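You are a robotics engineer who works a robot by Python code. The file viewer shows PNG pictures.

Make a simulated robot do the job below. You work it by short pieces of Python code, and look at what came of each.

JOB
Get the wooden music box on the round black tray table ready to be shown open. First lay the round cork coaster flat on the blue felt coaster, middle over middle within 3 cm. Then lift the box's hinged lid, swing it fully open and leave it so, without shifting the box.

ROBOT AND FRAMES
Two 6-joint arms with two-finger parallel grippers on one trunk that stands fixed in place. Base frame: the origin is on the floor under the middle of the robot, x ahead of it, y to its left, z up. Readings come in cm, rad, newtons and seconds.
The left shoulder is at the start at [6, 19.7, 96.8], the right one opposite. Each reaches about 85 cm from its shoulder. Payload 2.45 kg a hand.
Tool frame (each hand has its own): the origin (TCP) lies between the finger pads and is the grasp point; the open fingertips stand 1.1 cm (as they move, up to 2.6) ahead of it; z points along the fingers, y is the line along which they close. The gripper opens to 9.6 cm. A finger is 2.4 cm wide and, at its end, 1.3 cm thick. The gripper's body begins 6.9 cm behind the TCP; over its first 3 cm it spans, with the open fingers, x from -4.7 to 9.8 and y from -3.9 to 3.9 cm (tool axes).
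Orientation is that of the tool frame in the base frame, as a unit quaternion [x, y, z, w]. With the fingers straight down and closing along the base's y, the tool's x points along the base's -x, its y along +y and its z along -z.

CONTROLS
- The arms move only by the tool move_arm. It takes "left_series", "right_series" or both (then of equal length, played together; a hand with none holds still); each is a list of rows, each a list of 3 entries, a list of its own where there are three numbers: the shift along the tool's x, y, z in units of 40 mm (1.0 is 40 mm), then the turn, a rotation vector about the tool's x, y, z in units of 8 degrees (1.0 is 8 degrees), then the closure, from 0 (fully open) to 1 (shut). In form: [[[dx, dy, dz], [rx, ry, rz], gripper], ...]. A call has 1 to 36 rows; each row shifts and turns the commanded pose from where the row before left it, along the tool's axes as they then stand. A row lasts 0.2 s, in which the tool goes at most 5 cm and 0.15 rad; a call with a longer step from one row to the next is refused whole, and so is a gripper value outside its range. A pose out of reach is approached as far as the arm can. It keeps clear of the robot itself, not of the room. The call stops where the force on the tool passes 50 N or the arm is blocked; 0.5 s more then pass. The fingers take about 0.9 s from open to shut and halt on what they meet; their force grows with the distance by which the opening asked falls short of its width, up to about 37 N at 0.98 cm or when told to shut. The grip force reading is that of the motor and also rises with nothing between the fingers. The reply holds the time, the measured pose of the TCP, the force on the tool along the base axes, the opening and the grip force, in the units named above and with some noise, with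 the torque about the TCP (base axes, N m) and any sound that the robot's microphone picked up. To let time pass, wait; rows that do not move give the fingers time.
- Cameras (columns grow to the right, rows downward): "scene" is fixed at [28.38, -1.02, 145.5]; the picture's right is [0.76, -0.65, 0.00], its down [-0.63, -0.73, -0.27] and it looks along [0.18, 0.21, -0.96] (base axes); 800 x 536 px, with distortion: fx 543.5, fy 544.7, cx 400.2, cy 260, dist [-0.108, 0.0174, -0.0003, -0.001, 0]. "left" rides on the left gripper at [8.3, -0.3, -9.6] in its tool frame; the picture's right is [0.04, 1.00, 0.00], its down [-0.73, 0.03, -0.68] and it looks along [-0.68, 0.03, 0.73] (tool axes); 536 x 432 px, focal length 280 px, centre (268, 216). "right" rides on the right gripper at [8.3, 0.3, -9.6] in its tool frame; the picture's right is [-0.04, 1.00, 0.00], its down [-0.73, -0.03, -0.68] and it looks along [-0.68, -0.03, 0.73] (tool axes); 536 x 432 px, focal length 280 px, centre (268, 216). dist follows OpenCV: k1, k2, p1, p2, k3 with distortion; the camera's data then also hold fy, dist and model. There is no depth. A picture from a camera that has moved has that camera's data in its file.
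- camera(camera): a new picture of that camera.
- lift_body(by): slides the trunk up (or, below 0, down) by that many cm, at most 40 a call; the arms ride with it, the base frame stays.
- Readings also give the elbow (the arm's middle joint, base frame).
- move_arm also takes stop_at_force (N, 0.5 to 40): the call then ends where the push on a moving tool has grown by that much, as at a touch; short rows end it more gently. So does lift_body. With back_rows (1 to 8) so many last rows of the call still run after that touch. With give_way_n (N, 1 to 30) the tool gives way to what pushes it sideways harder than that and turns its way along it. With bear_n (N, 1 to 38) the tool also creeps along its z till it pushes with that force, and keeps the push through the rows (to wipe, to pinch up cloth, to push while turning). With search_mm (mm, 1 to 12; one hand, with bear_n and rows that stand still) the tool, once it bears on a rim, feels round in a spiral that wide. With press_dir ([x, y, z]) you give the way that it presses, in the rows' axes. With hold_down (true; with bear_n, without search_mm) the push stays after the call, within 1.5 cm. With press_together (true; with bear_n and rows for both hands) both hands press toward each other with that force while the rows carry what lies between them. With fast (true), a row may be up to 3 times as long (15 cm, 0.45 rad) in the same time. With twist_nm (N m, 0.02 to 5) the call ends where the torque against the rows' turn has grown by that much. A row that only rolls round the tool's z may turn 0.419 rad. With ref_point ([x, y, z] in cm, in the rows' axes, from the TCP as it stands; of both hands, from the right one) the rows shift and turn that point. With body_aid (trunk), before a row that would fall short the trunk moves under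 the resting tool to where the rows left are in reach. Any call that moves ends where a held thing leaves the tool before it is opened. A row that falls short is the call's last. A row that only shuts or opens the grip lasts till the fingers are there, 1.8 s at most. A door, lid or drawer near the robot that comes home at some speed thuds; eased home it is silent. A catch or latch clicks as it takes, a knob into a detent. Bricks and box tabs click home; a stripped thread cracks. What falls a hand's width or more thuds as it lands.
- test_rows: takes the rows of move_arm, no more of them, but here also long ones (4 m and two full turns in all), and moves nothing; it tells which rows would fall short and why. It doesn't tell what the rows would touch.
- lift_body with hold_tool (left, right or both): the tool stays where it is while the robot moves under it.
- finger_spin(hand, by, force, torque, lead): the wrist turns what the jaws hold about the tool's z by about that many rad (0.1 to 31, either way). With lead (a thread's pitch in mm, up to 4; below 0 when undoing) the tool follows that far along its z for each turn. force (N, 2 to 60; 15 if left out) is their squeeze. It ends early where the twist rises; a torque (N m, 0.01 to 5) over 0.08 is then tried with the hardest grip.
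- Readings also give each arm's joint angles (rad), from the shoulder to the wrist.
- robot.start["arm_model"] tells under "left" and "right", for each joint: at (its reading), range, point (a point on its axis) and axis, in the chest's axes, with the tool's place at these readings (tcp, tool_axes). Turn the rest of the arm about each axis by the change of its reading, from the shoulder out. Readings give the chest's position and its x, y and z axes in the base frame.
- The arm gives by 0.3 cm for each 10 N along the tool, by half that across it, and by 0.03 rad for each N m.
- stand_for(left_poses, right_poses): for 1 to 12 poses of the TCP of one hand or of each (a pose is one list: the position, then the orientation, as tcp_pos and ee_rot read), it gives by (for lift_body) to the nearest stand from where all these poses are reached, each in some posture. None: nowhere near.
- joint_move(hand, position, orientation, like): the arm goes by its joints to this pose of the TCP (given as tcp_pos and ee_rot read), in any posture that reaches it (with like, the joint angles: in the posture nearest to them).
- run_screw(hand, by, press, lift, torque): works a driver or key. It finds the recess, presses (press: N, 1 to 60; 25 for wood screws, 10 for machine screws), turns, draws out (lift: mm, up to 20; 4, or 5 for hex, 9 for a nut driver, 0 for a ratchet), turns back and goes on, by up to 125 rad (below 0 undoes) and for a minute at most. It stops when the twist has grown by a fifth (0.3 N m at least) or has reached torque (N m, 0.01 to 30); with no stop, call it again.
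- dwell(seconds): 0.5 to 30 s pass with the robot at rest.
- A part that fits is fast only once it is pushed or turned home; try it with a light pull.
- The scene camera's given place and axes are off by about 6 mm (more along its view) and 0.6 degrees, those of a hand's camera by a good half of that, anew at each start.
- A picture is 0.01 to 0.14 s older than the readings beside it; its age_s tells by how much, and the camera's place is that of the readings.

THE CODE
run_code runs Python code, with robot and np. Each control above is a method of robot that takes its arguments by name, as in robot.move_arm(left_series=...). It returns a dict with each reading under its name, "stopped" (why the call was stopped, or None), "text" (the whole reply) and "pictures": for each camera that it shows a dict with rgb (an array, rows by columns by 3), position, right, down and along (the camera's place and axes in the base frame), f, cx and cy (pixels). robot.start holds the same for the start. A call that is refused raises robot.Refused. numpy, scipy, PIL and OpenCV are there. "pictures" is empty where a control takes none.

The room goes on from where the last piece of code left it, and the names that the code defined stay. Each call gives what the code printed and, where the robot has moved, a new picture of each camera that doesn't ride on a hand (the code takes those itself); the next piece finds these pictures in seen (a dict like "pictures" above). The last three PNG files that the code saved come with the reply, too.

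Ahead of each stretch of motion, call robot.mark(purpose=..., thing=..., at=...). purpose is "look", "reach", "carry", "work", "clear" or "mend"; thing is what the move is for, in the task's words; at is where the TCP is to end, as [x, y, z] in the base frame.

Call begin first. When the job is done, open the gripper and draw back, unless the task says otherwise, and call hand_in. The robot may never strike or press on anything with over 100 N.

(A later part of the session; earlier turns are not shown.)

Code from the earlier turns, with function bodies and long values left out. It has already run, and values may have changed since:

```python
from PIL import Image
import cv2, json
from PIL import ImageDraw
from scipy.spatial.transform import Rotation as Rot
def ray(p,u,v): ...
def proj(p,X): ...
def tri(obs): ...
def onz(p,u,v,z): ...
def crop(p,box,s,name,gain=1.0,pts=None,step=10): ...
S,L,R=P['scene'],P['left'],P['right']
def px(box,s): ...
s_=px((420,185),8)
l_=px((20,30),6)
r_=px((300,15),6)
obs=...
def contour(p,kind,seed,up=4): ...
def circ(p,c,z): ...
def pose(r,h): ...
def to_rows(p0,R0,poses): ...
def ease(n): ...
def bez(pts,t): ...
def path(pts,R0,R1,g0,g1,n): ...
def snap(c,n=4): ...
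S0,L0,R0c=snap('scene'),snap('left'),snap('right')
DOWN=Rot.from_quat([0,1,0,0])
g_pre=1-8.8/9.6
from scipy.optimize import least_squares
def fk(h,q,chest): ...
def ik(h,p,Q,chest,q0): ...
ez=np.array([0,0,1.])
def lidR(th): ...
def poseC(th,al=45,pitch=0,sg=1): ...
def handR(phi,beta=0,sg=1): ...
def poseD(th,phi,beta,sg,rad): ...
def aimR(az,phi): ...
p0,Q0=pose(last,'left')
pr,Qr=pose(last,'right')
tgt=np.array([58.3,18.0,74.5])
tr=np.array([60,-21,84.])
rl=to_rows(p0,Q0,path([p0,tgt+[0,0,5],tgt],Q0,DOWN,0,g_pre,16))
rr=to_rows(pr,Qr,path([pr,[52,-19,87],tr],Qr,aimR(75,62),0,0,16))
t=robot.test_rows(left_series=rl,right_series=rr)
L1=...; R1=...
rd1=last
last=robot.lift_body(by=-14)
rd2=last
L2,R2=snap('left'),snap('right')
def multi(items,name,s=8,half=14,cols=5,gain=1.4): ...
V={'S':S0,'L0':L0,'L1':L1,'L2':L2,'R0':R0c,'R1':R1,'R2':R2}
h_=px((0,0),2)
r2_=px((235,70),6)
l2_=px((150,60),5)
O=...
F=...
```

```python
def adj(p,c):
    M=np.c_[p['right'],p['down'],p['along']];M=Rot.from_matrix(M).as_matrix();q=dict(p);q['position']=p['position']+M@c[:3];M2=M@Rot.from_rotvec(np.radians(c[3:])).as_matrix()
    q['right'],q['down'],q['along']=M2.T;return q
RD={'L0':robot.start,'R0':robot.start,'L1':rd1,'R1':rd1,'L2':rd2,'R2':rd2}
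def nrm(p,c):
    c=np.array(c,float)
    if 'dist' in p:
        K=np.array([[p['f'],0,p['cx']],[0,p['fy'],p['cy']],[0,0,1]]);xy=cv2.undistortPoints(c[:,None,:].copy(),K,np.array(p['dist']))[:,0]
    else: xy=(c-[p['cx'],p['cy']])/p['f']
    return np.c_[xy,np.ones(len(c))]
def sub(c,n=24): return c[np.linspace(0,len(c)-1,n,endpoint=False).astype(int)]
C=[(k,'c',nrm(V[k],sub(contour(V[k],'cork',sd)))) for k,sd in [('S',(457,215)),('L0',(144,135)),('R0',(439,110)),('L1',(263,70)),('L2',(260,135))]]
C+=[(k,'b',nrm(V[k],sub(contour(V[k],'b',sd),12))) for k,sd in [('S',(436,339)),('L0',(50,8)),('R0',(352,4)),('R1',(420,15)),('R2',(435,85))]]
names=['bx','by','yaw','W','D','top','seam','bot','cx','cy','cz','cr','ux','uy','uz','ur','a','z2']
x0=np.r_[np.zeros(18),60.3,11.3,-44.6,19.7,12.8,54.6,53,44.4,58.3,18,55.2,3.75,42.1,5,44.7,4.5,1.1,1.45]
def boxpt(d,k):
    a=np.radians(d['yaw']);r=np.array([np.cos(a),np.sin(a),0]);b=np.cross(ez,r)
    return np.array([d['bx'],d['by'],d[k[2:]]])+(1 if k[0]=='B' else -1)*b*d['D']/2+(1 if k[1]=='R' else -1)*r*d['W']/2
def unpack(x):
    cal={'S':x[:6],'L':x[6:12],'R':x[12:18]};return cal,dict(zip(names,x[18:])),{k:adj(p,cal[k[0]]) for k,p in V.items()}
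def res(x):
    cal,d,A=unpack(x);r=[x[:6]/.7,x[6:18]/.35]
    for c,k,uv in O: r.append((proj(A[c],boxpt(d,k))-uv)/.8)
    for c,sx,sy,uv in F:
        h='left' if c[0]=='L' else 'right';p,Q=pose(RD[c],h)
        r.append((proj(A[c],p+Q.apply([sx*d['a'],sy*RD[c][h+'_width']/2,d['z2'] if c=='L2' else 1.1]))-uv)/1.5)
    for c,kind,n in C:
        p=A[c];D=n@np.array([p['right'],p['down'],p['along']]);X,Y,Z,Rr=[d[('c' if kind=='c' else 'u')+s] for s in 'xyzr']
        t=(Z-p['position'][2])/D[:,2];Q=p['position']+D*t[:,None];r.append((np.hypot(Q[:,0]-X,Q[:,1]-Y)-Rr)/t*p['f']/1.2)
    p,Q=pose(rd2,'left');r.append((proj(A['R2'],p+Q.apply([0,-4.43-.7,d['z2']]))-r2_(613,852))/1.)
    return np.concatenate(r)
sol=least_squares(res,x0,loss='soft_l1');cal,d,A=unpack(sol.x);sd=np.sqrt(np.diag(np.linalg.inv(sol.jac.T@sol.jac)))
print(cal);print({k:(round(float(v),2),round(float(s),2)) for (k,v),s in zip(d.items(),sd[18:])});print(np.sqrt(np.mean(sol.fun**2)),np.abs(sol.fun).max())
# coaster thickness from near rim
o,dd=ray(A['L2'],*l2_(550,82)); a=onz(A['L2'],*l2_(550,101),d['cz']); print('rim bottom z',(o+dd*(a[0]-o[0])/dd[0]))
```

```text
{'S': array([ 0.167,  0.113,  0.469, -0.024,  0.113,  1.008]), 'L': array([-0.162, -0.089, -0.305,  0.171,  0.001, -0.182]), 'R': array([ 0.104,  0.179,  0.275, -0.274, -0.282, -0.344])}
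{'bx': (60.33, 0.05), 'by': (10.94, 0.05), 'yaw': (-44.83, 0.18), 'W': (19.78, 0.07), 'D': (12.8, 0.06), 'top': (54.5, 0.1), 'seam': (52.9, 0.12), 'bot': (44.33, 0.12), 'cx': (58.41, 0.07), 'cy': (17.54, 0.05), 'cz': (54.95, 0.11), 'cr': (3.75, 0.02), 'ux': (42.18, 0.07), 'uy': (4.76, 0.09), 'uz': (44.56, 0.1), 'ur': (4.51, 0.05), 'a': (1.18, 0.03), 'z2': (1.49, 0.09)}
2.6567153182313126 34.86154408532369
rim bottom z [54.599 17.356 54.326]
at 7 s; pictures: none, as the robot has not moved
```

```python
i=18+2*len(O)+2*len(F);keep=[]
print(sol.fun[18:i].round(1))
for c in C:
    e=sol.fun[i:i+len(c[2])];i+=len(c[2]);print(c[0],c[1],e.round(1))
    if np.abs(e).max()<3: keep.append(c)
C=keep
sol=least_squares(res,sol.x,loss='soft_l1');cal,d,A=unpack(sol.x);sd=np.sqrt(np.diag(np.linalg.inv(sol.jac.T@sol.jac)))
print(cal);print({k:(round(float(v),2),round(float(s),2)) for (k,v),s in zip(d.items(),sd[18:])});print(np.sqrt(np.mean(sol.fun**2)),np.abs(sol.fun).max())
```

```text
[-1.7 -0.7 -0.1 -0.2 -1.4 -1.9 -0.3  0.7  0.7  0.3 -0.9  0.5 -0.6  0.2 -0.4 -0.3 -0.1  0.1 -0.1  0.4  0.1 -1.1  0.3  0.   1.2 -0.7 -0.5  0.8 -1.   0.9 -1.3
 -0.6  0.2 -1.  -0.   1.5 -0.5 -0.8  0.4  0.3 -0.4  2.5  1.7  0.9 -1.7 -1.5  0.6 -0.4 -0.1  0.4 -1.   0.1  0.8 -1.4  0.1 -0.7  0.7 -0.  -0.4 -0.3  1.1  0.2
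  0.6 -0.1  0.6  0.1  1.1  0.4  1.2  0.4 -0.4  0.4  0.1 -0.5 -2.9 -1.1 -2.6 -0.3 -2.3 -0.3 -1.9 -0.6 -0.2 -0.1 -0.5 -0.2 -0.2 -0.3  0.5  0.9]
S c [ 0.2  0.2  0.2  0.2  0.2  0.2  0.1  0.  -0.1  0.  -0.1 -0.1  0.   0.5 -0.1 -0.  -0.2 -0.4 -0.4 -0.3 -0.4 -0.2 -0.1  0. ]
L0 c [-0.2 -0.1 -0.2 -0.  -0.2 -0.2 -0.2 -0.3 -0.3 -0.  -0.4 -0.2 -0.3 -0.2  0.1  0.1  0.3  0.5  0.1 -0.  -0.2 -0.1 -0.1 -0.3]
R0 c [ 0.2 -0.1 -0.3 -0.3  0.   0.8  0.9  0.6  0.6 -0.5 -0.4 -0.5 -0.2 -0.4 -0.  -0.1  0.4  0.2  0.2  0.6  0.6  0.6  0.4  0.3]
L1 c [-0.3 -0.5 -0.4  0.1  0.1  0.  -0.1 -0.  -0.  -0.2 -0.1 -0.1  0.6  0.2  0.1  0.1  0.2 -0.1  0.3 -0.  -0.2 -0.2 -0.2 -0.2]
L2 c [ 0.  -0.   0.1  0.9  0.6  0.3 -0.4 -0.6 -0.9 -0.8 16.4 34.9 17.3  1.2 -0.9 -0.9 -0.7 -0.5 11.   0.2 -0.2 -0.1 -0.9  0. ]
S b [-0.2 -0.1 -0.2 -0.4 -0.5 -0.5 -0.6 -0.5 -0.7 -0.5 -0.2 -0.5]
L0 b [ 0.1  0.4  0.3  0.3  0.2  0.1 -0.  -0.2 -0.4 -0.5 -0.4 -0.4]
R0 b [-0.4 -0.3 -0.1 -0.2 -0.2 -0.2 -0.2 -0.3 -0.3 -0.1 -0.5 -0.2]
R1 b [ 0.2  0.2 -0.7 -0.4  0.1  0.7  0.9  0.9  0.9  0.9  0.6  0.1]
R2 b [ 1.1  2.4  3.1  2.5  0.9  0.8  0.3 -0.1  0.3 -0.3 -1.5 -1.7]
{'S': array([ 0.132,  0.137,  0.609, -0.008,  0.143,  1.026]), 'L': array([-0.201, -0.074, -0.34 ,  0.194,  0.04 , -0.187]), 'R': array([ 0.102,  0.169,  0.288, -0.256, -0.293, -0.298])}
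{'bx': (60.32, 0.05), 'by': (10.92, 0.06), 'yaw': (-44.85, 0.19), 'W': (19.78, 0.07), 'D': (12.79, 0.07), 'top': (54.52, 0.12), 'seam': (52.89, 0.12), 'bot': (44.33, 0.13), 'cx': (58.4, 0.07), 'cy': (17.54, 0.06), 'cz': (54.96, 0.14), 'cr': (3.74, 0.02), 'ux': (42.19, 0.08), 'uy': (4.78, 0.09), 'uz': (44.76, 0.16), 'ur': (4.45, 0.05), 'a': (1.18, 0.03), 'z2': (1.49, 0.09)}
0.6028332958022976 2.336822123864515
at 7 s; pictures: none, as the robot has not moved
```

```python
p0,Q0=pose(last,'left');tgt=np.array([58.4,17.54,56.62])
robot.mark(purpose='reach',thing='round cork coaster',at=tgt.tolist())
last=robot.move_arm(left_series=to_rows(p0,Q0,path([p0,tgt+[0,0,2],tgt],Q0,DOWN,g_pre,g_pre,6)),stop_at_force=5);print(last['text']);rd3=last
L3,R3=snap('left'),snap('right')
crop(L3,(120,70,420,280),4,'l.png',1.0);crop(R3,(300,175,375,235),14,'r.png',1.2,step=5)
p,Q=pose(last,'left')
print(proj(adj(R3,cal['R']),[[58.4,17.54-4.43-.7,z] for z in [54.5,55,55.5]]))
```

```text
time_s: 8.8
left_tcp_pos: [58.5, 17.47, 56.57]
left_ee_rot: [0.0, 1.0, 0.001, -0.001]
left_ft_force: [-0.1, 0.2, -0.7]
left_moment: [0.01, 0.04, -0.02]
left_width: 8.86
left_gripper_force: 0.1
left_joint angles: [-0.009, 1.051, 0.0, 1.356, -0.496, 0.806, 0.368]
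left_elbow: [36.6, 24.08, 95.5]
right_tcp_pos: [60.05, -21.02, 69.84]
right_ee_rot: [-0.59, 0.771, 0.148, 0.19]
right_ft_force: [-0.4, -0.1, -1.1]
right_moment: [0.01, 0.04, -0.03]
right_width: 9.61
right_gripper_force: 0.0
right_joint angles: [0.166, 0.777, 0.0, 1.344, 0.175, 0.932, -1.592]
right_elbow: [32.03, -31.09, 101.29]
left joints allow a turn about the tool's z of: [3.316, -2.618]
trunk travel left (down, up): [-30.3, 28.7]
chest position: [-0.03, 0.03, 83.33]
chest axes: [[1.0, 0.0001, 0.0005], [-0.0001, 1.0, 0.0005], [-0.0005, -0.0005, 1.0]]
[[334.479 185.697]
 [334.758 188.405]
 [335.039 191.132]]
at 9 s; pictures: scene, l.png, r.png
```

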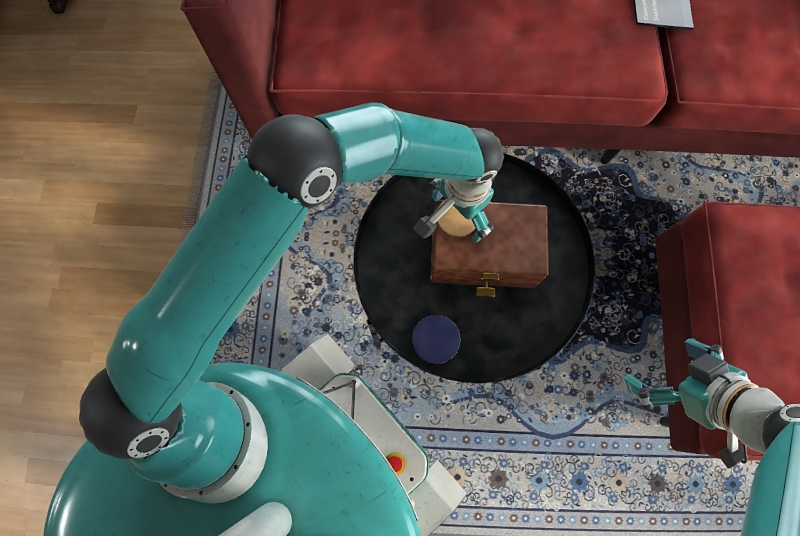

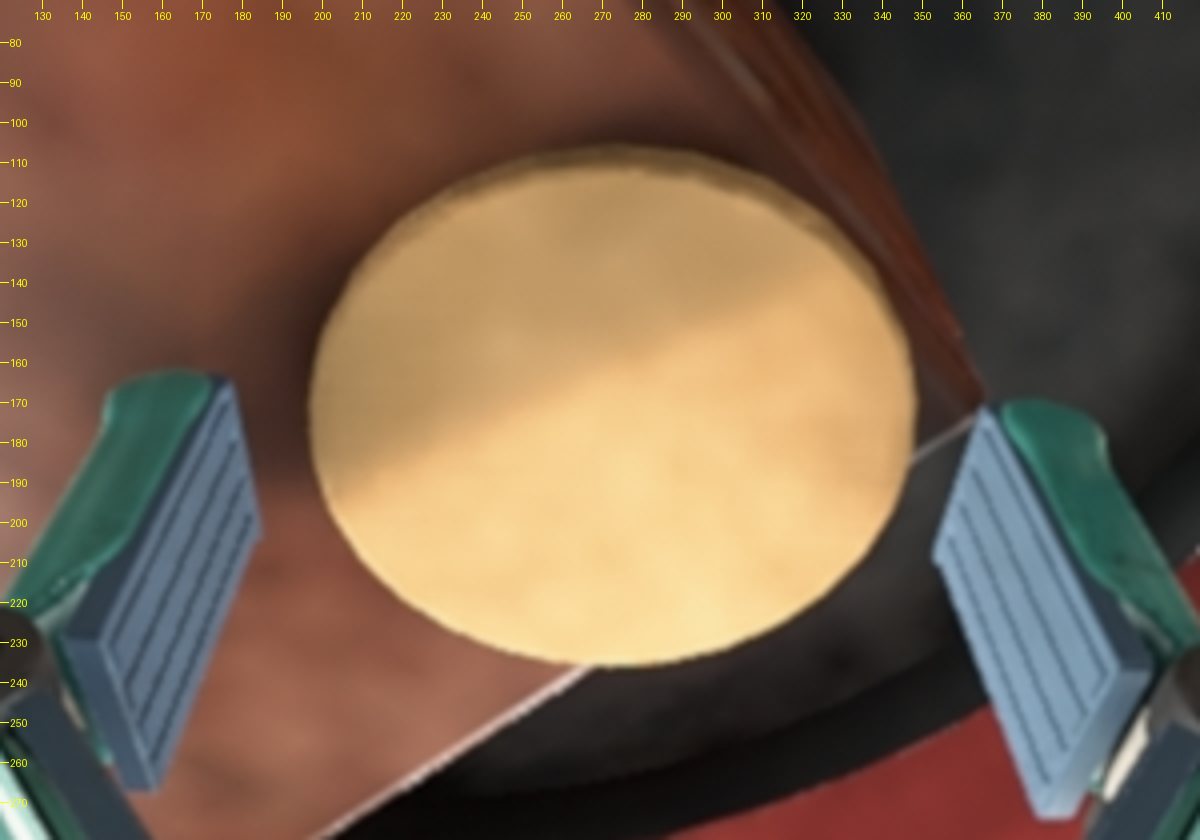

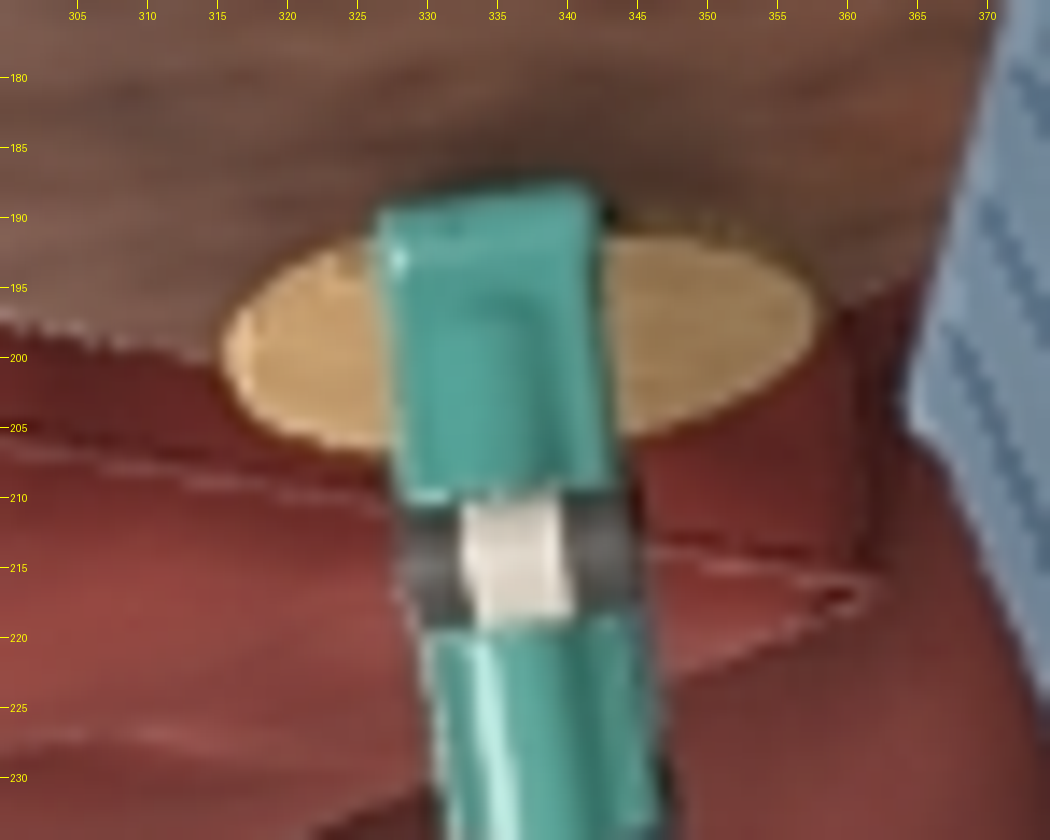

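```python
g_c=1-6.95/9.6
Z=[0,0,0]
robot.mark(purpose='reach',thing='round cork coaster',at=[58.4,17.54,56.6])
last=robot.move_arm(left_series=[[Z,Z,g] for g in [.17,.23,g_c]]);rd4=last
def show(r): print(r['stopped'],{k:r[k] for k in ['time_s','left_tcp_pos','left_ee_rot','left_ft_force','left_moment','left_width','left_gripper_force','left_joint angles']},[l for l in r['text'].split('\n') if not l.startswith(('left','right','chest','trunk','time'))])
show(last)
L4,R4=snap('left'),snap('right')
crop(L4,(120,70,420,280),4,'l.png',1.0);crop(R4,(300,175,375,235),10,'r.png',1.2,step=5)
```

```text
None {'time_s': 10.2, 'left_tcp_pos': [58.49, 17.47, 56.62], 'left_ee_rot': [0.0, 1.0, 0.001, 0.0], 'left_ft_force': [1.2, 1.0, 1.5], 'left_moment': [-0.04, -0.03, 0.01], 'left_width': 7.57, 'left_gripper_force': 20.3, 'left_joint angles': [-0.01, 1.047, 0.0, 1.36, -0.497, 0.803, 0.372]} []
at 10 s; pictures: scene, l.png, r.png
```

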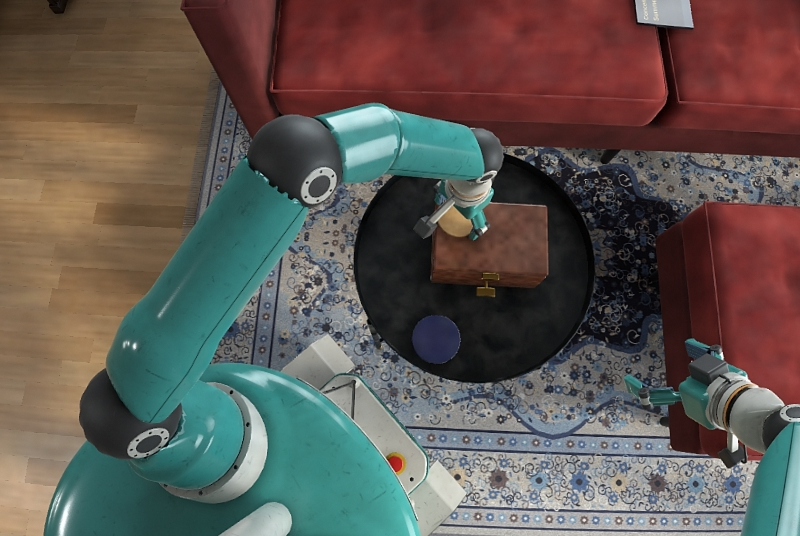

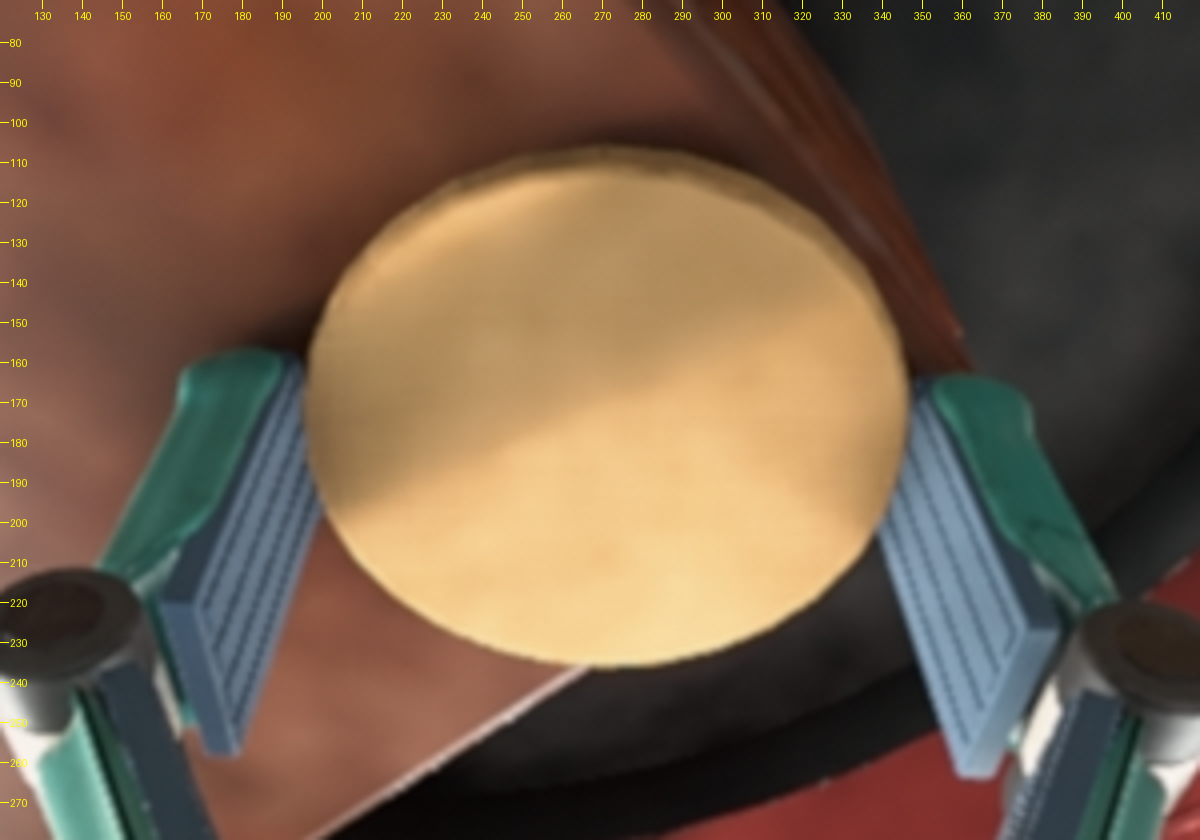

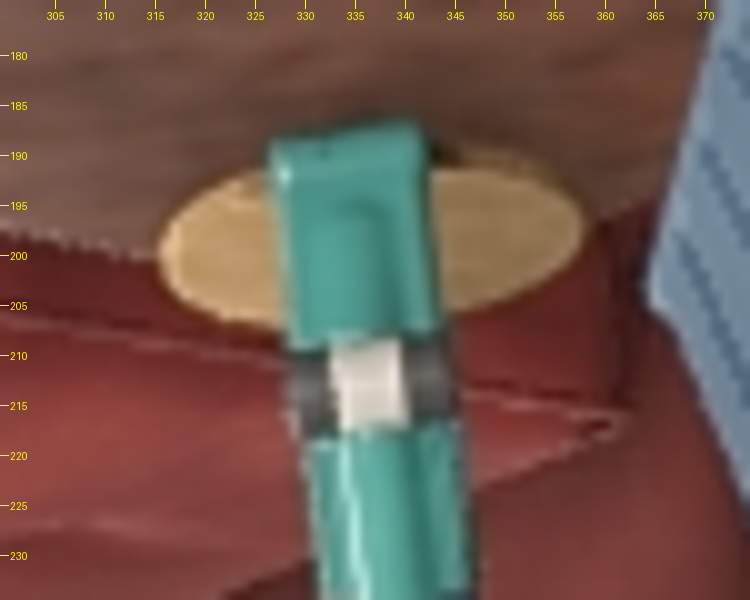

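```python
a=np.radians(d['yaw']);er=np.array([np.cos(a),np.sin(a),0]);eb=np.cross(ez,er);BC=np.array([d['bx'],d['by'],0])
def tobox(X): X=np.array(X)-BC; return np.stack([X@er,X@eb+d['D']/2,X@ez],-1)   # r, b from the front face, z
def frombox(r,b,z): return BC+r*er+(b-d['D']/2)*eb+z*ez
p0,Q0=pose(last,'left');tgt=np.array([42.2,4.78,48.3]);Qb=Rot.from_rotvec([0,0,np.radians(-45)])*DOWN
ps=path([p0,p0+[0,0,9],[40.5,3.5,68],tgt],Q0,Qb,g_c,g_c,18)
print(np.array([tobox(p) for p,_,_ in ps]).round(1).tolist())
rows=to_rows(p0,Q0,ps);t=robot.test_rows(left_series=rows);print(t['text'])
ok=all(p[2]>58.3 for p,_,_ in ps[3:] if tobox(p)[1]>-7.5)
print(ok)
if ok and 'every row is in reach' in t['text']:
    robot.mark(purpose='carry',thing='round cork coaster',at=[42.2,4.78,46.75])
    last=robot.move_arm(left_series=rows);show(last);rd5=last
    L5,R5=snap('left'),snap('right')
    crop(L5,(0,0,536,432),2,'l.png',1.2,step=50);crop(R5,(320,40,536,200),5,'r.png',1.3)
```

```text
[[-5.9, 9.7, 56.9], [-5.9, 9.6, 57.8], [-6.0, 9.1, 59.1], [-6.1, 8.1, 60.5], [-6.3, 6.4, 61.8], [-6.6, 4.2, 62.8], [-7.0, 1.6, 63.3], [-7.3, -1.1, 63.2], [-7.7, -3.9, 62.6], [-8.0, -6.3, 61.2], [-8.2, -8.3, 59.3], [-8.4, -9.7, 57.0], [-8.5, -10.4, 54.7], [-8.5, -10.8, 52.6], [-8.5, -10.9, 50.8], [-8.5, -10.8, 49.5], [-8.5, -10.8, 48.6], [-8.5, -10.7, 48.3]]
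every row is in reach
True
None {'time_s': 14.2, 'left_tcp_pos': [42.23, 4.89, 48.5], 'left_ee_rot': [0.382, 0.924, 0.0, -0.002], 'left_ft_force': [0.4, 0.0, -0.5], 'left_moment': [-0.02, 0.03, 0.0], 'left_width': 7.57, 'left_gripper_force': 19.3, 'left_joint angles': [-0.257, 1.136, 0.0, 1.927, -1.105, 0.379, 0.565]} []
at 14 s; pictures: scene, l.png, r.png
```

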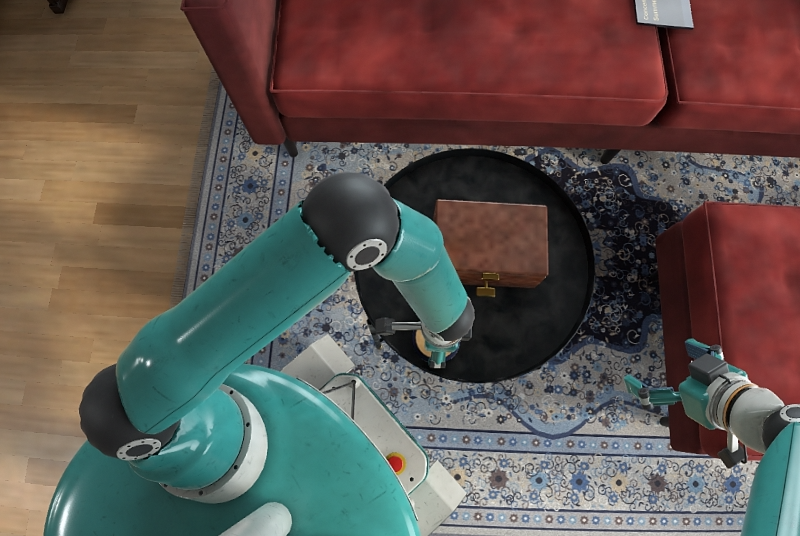

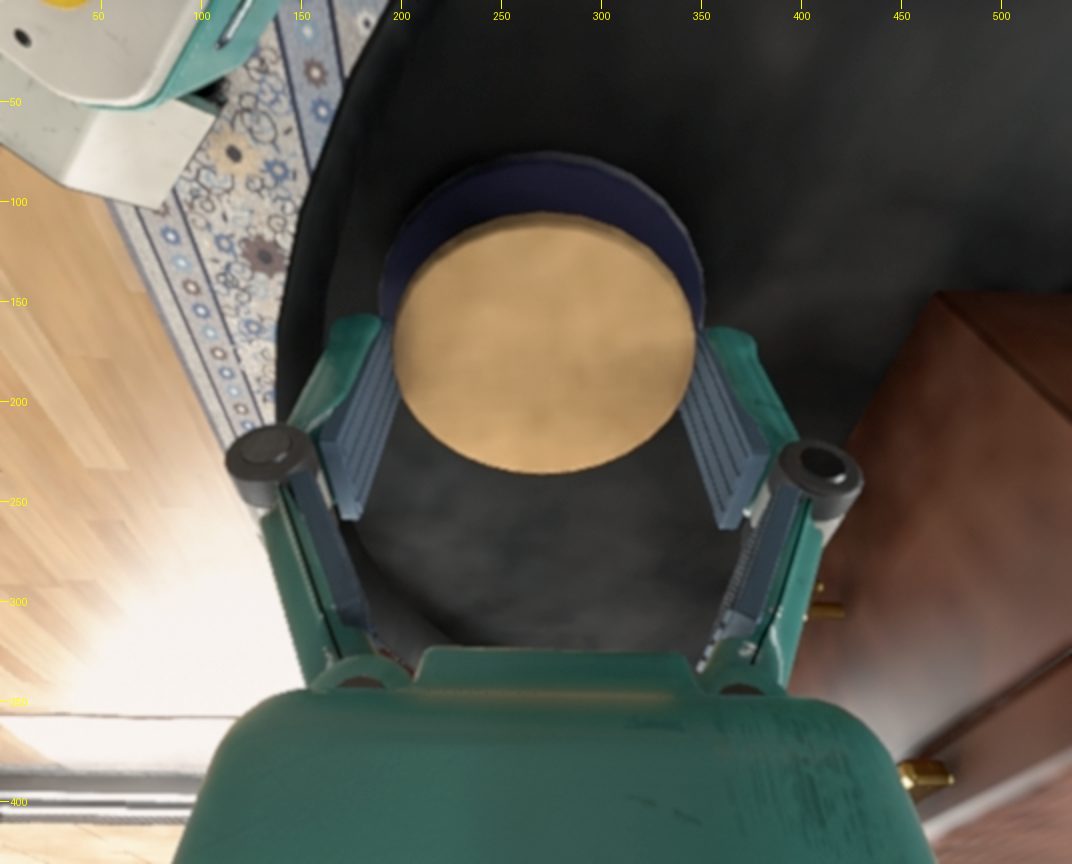

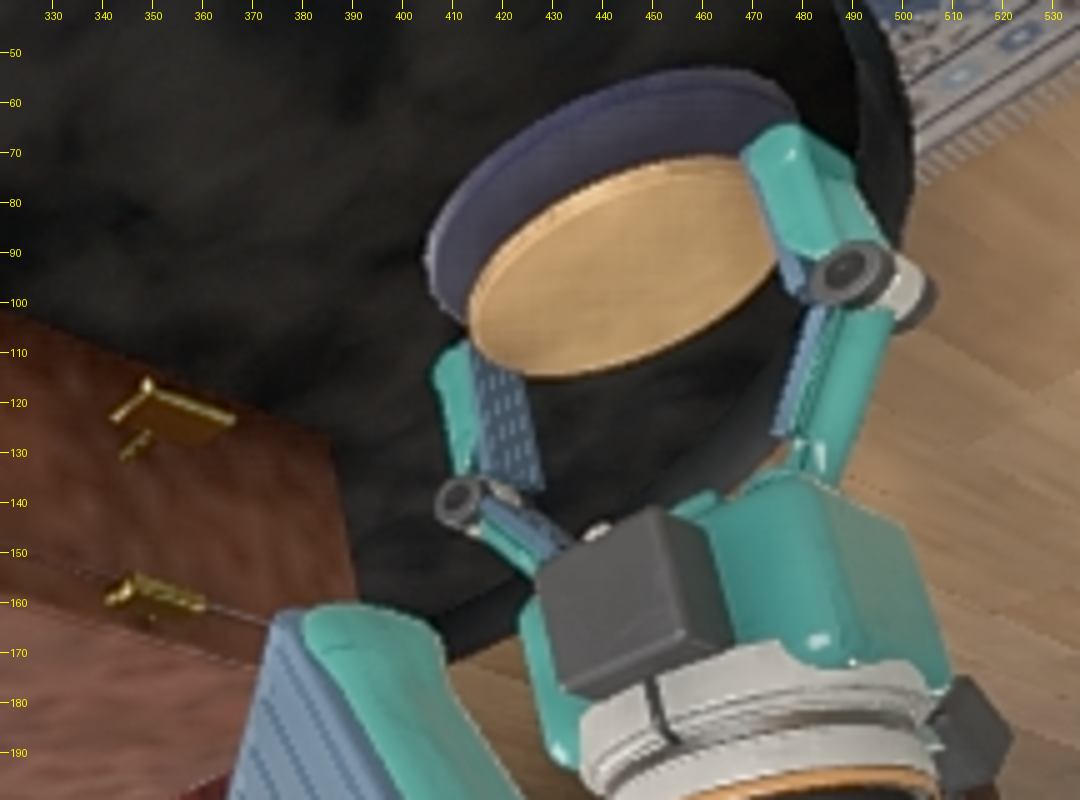

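```python
A5=adj(L5,cal['L']);AS=A['S']
pts=[h_(*q) for q in [(384,290),(400,240),(440,195),(500,163),(550,156),(610,168),(660,203),(692,252),(700,300)]]
for z in [44.5,44.7,44.9]:
    Q=np.array([onz(A5,u,v,z)[:2] for u,v in pts]);s=np.linalg.lstsq(np.c_[2*Q,np.ones(len(Q))],(Q**2).sum(1),rcond=None)[0];print(z,s[:2],np.sqrt(s[2]+s[:2]@s[:2]))
s4=px((340,130),4)
rimS=[s4(*q) for q in [(56,520),(530,73),(1018,560),(560,1010),(190,880),(200,195),(860,200),(800,940)]]
rimL=[h_(*q) for q in [(390,0),(345,90),(305,200),(280,310),(277,400)]]
for z in [45.5,46.5,47.5,48.5]:
    Q=np.array([onz(AS,u,v,z)[:2] for u,v in rimS]);s=np.linalg.lstsq(np.c_[2*Q,np.ones(len(Q))],(Q**2).sum(1),rcond=None)[0];r=np.sqrt(s[2]+s[:2]@s[:2])
    print(z,s[:2],r,'blue to rim',r-np.linalg.norm(s[:2]-[42.2,4.78]),[round(np.linalg.norm(onz(A5,u,v,z)[:2]-s[:2])-r,2) for u,v in rimL])
print('inner foot',tobox(onz(A5,*h_(326,310),44.33)),tobox([42.2,4.78,0]))
crop(L5,(425,355,500,425),14,'l.png',1.4,step=5)
```

```text
44.5 [42.166  5.001] 4.368177182435951
44.7 [42.075  5.082] 4.304877705225921
44.9 [41.985  5.163] 4.241578228016
45.5 [57.868 11.138] 23.289074399731494 blue to rim 6.380063463995214 [np.float64(-0.05), np.float64(0.0), np.float64(0.06), np.float64(0.17), np.float64(0.26)]
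46.5 [57.573 11.015] 23.05472264067855 blue to rim 6.465744847364814 [np.float64(-0.24), np.float64(-0.21), np.float64(-0.21), np.float64(-0.18), np.float64(-0.2)]
47.5 [57.277 10.892] 22.820370881625717 blue to rim 6.551425738426225 [np.float64(-0.42), np.float64(-0.42), np.float64(-0.47), np.float64(-0.51), np.float64(-0.63)]
48.5 [56.982 10.769] 22.586019122572825 blue to rim 6.637106107543286 [np.float64(-0.6), np.float64(-0.62), np.float64(-0.71), np.float64(-0.82), np.float64(-1.02)]
inner foot [ -8.722 -16.708  44.33 ] [ -8.515 -10.737   0.   ]
at 14 s; pictures: l.png
```

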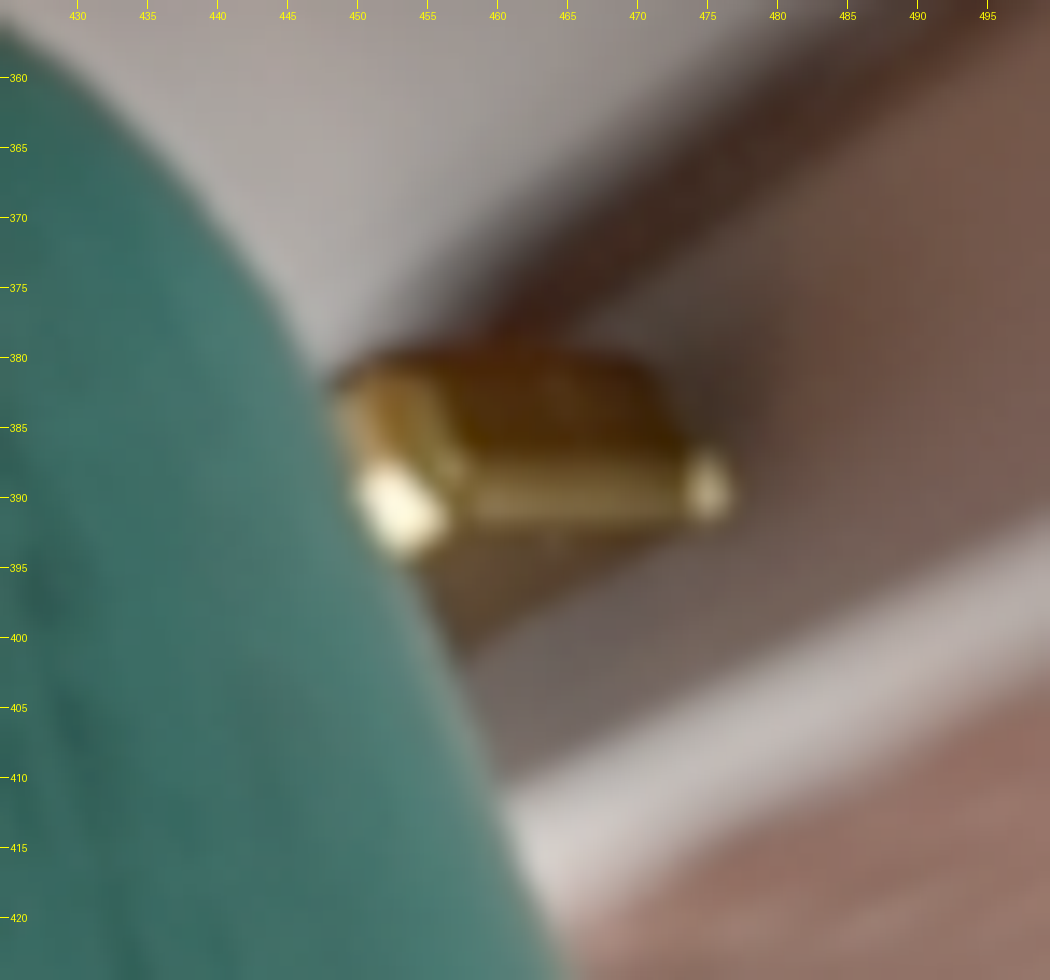

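```python
p0,Q0=pose(last,'left')
xy=np.array([42.38,5.08])
ps=[(np.r_[p0[:2]+(xy-p0[:2])*f,z],Qb,g_c) for f,z in [(.4,48.1),(.8,47.65),(1,47.3),(1,47.1),(1,46.95),(1,46.83),(1,46.72),(1,46.62)]]
robot.mark(purpose='carry',thing='round cork coaster',at=[42.38,5.08,46.75])
last=robot.move_arm(left_series=to_rows(p0,Q0,ps),stop_at_force=3);show(last);rd6=last
L6,R6=snap('left'),snap('right')
crop(L6,(0,0,536,432),2,'l.png',1.2,step=50);crop(R6,(380,30,520,140),7,'r.png',1.3)
```

```text
stopped in row 7 (left hand): the force on the tool changed by as much as was asked; the commanded pose now lies on the row's line, as far along as the tool got {'time_s': 16.1, 'left_tcp_pos': [42.26, 4.93, 46.85], 'left_ee_rot': [0.382, 0.924, -0.001, 0.002], 'left_ft_force': [-0.3, 0.4, 1.3], 'left_moment': [-0.01, 0.02, 0.0], 'left_width': 7.57, 'left_gripper_force': 19.9, 'left_joint angles': [-0.237, 1.173, 0.0, 1.913, -1.194, 0.361, 0.637]} ["stopped in row 7 (left hand): the force on the tool changed by as much as was asked; the commanded pose now lies on the row's line, as far along as the tool got"]
at 16 s; pictures: scene, l.png, r.png
```

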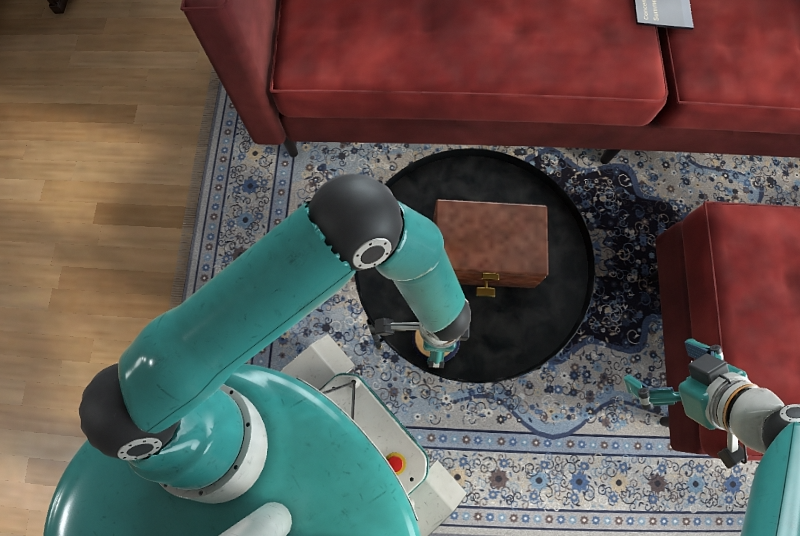

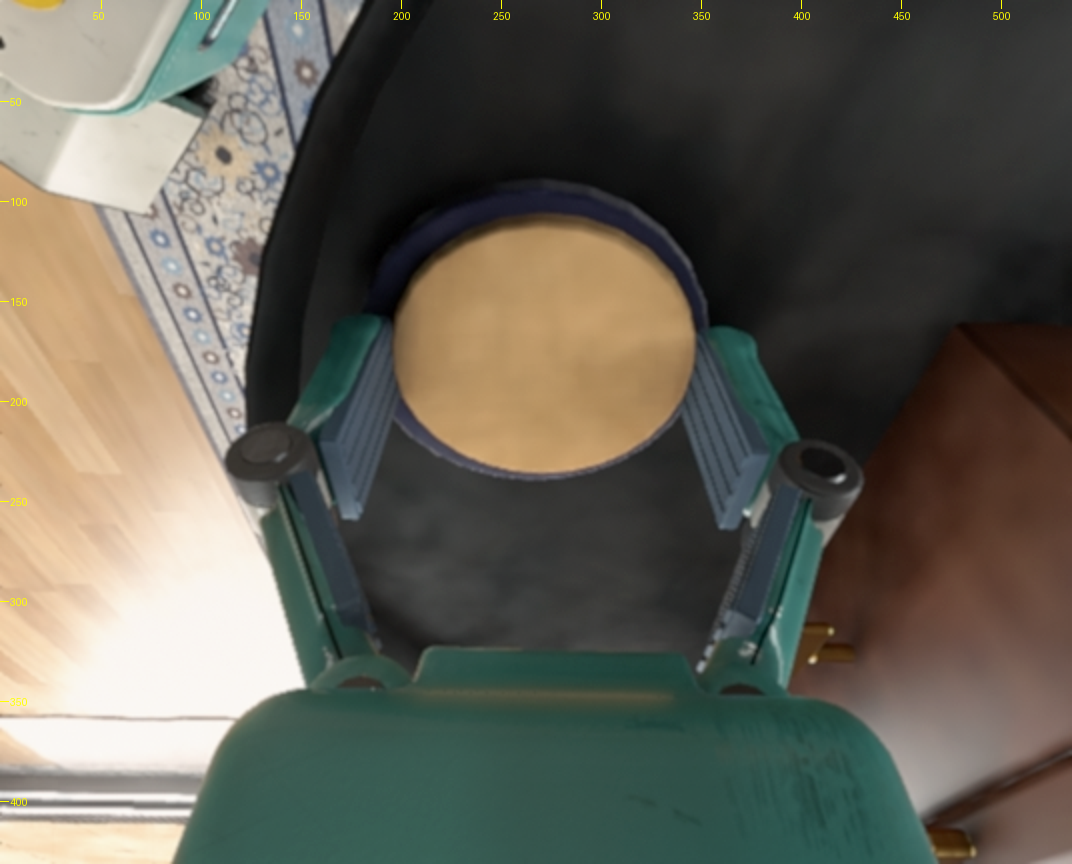

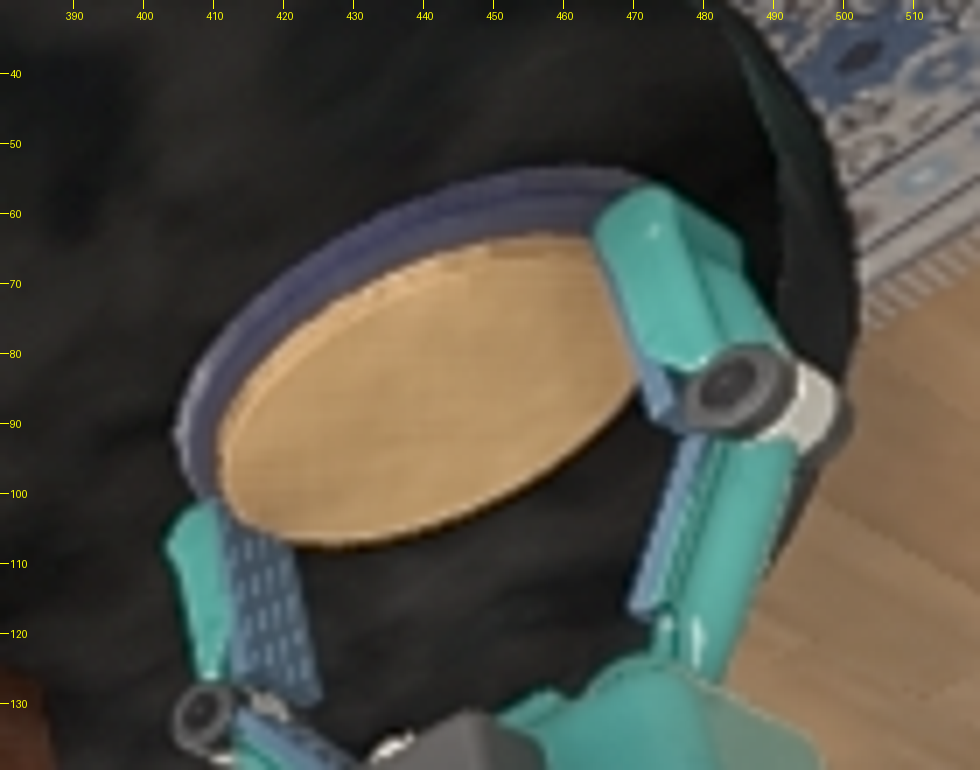

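```python
def onbox(p,uv,ax,val):
    o,dd=ray(p,*uv);o2=tobox(o);d2=tobox(o+dd)-o2;return (o2+d2*(val-o2[ax])/d2[ax]).round(2)
A6=adj(L6,cal['L']);AR5=adj(R5,cal['R']);r5=px((320,40),5)
for uv in [(455,387),(455,393),(476,387),(476,393),(453,380),(470,379.5)]: print(uv,onbox(A5,uv,0,-1.5),onbox(A5,uv,0,1.5))
for uv in [(482,360),(470,368),(490,402),(470,412)]: print('front',uv,onbox(A5,uv,1,0))
T=lambda o:(tobox(tri(o)[0]).round(2),tri(o)[1])
print('FLbot',T([(A5,h_(938,290)),(A6,h_(957,323)),(A['R2'],r2_(910,346)),(A['L0'],l_(622,77))]))
print('tabFL',T([(A['S'],s_(499,754)),(A['L0'],l_(238,412)),(A['R0'],r_(422,402)),(A['L2'],h_(110,102)),(A5,(454,391))]))
print('tabFR',T([(A['S'],s_(632,759)),(A['L0'],l_(180,498)),(A['R0'],r_(321,487)),(A['L2'],h_(70,179)),(A['L1'],h_(250,73))]))
print('keyFL',T([(A['S'],s_(452,887)),(A['L0'],l_(284,270)),(A['R0'],r_(338,270)),(AR5,r5(236,420)),(A['L2'],h_(150,3))]))
print('keyFR',T([(A['S'],s_(602,895)),(A['L0'],l_(221,368)),(A['R0'],r_(230,371)),(AR5,r5(147,386)),(A['L2'],h_(106,87))]))
tabc=[frombox(r,b,z) for r in (-1.5,1.5) for b in (-1.2,0) for z in (53.3,53.8)]
crop(L6,(440,385,510,432),12,'a.png',1.5,step=5,pts=proj(A6,tabc));crop(L5,(425,360,500,420),12,'b.png',1.5,step=5,pts=proj(A5,tabc));crop(R6,(325,140,375,180),16,'c.png',1.6,step=5,pts=proj(AR5,tabc))
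```

```text
(455, 387) [-1.5  -0.92 53.57] [ 1.5   1.03 52.65]
(455, 393) [-1.5  -1.06 53.83] [ 1.5   0.87 52.97]
(476, 387) [-1.5   0.17 53.55] [ 1.5   2.34 52.63]
(476, 393) [-1.5   0.02 53.82] [ 1.5   2.16 52.95]
(453, 380) [-1.5  -0.87 53.24] [ 1.5   1.1  52.27]
(470, 379.5) [-1.5   0.04 53.2 ] [ 1.5   2.19 52.22]
front (482, 360) [-3.07  0.   52.83]
front (470, 368) [-1.97  0.   52.81]
front (490, 402) [-2.19  0.   54.38]
front (470, 412) [-0.42  0.   54.37]
FLbot (array([-10.04,   0.03,  44.29]), [0.1, 0.09, 0.04, 0.06])
tabFL (array([-1.5 , -1.11, 53.74]), [0.14, 0.15, 0.16, 0.07, 0.03])
tabFR (array([ 1.42, -1.17, 53.82]), [0.05, 0.09, 0.07, 0.02, 0.08])
keyFL (array([-1.77, -2.91, 48.3 ]), [0.1, 0.09, 0.09, 0.11, 0.04])
keyFR (array([ 1.69, -2.99, 48.36]), [0.05, 0.1, 0.07, 0.18, 0.04])
at 16 s; pictures: a.png, b.png, c.png
```

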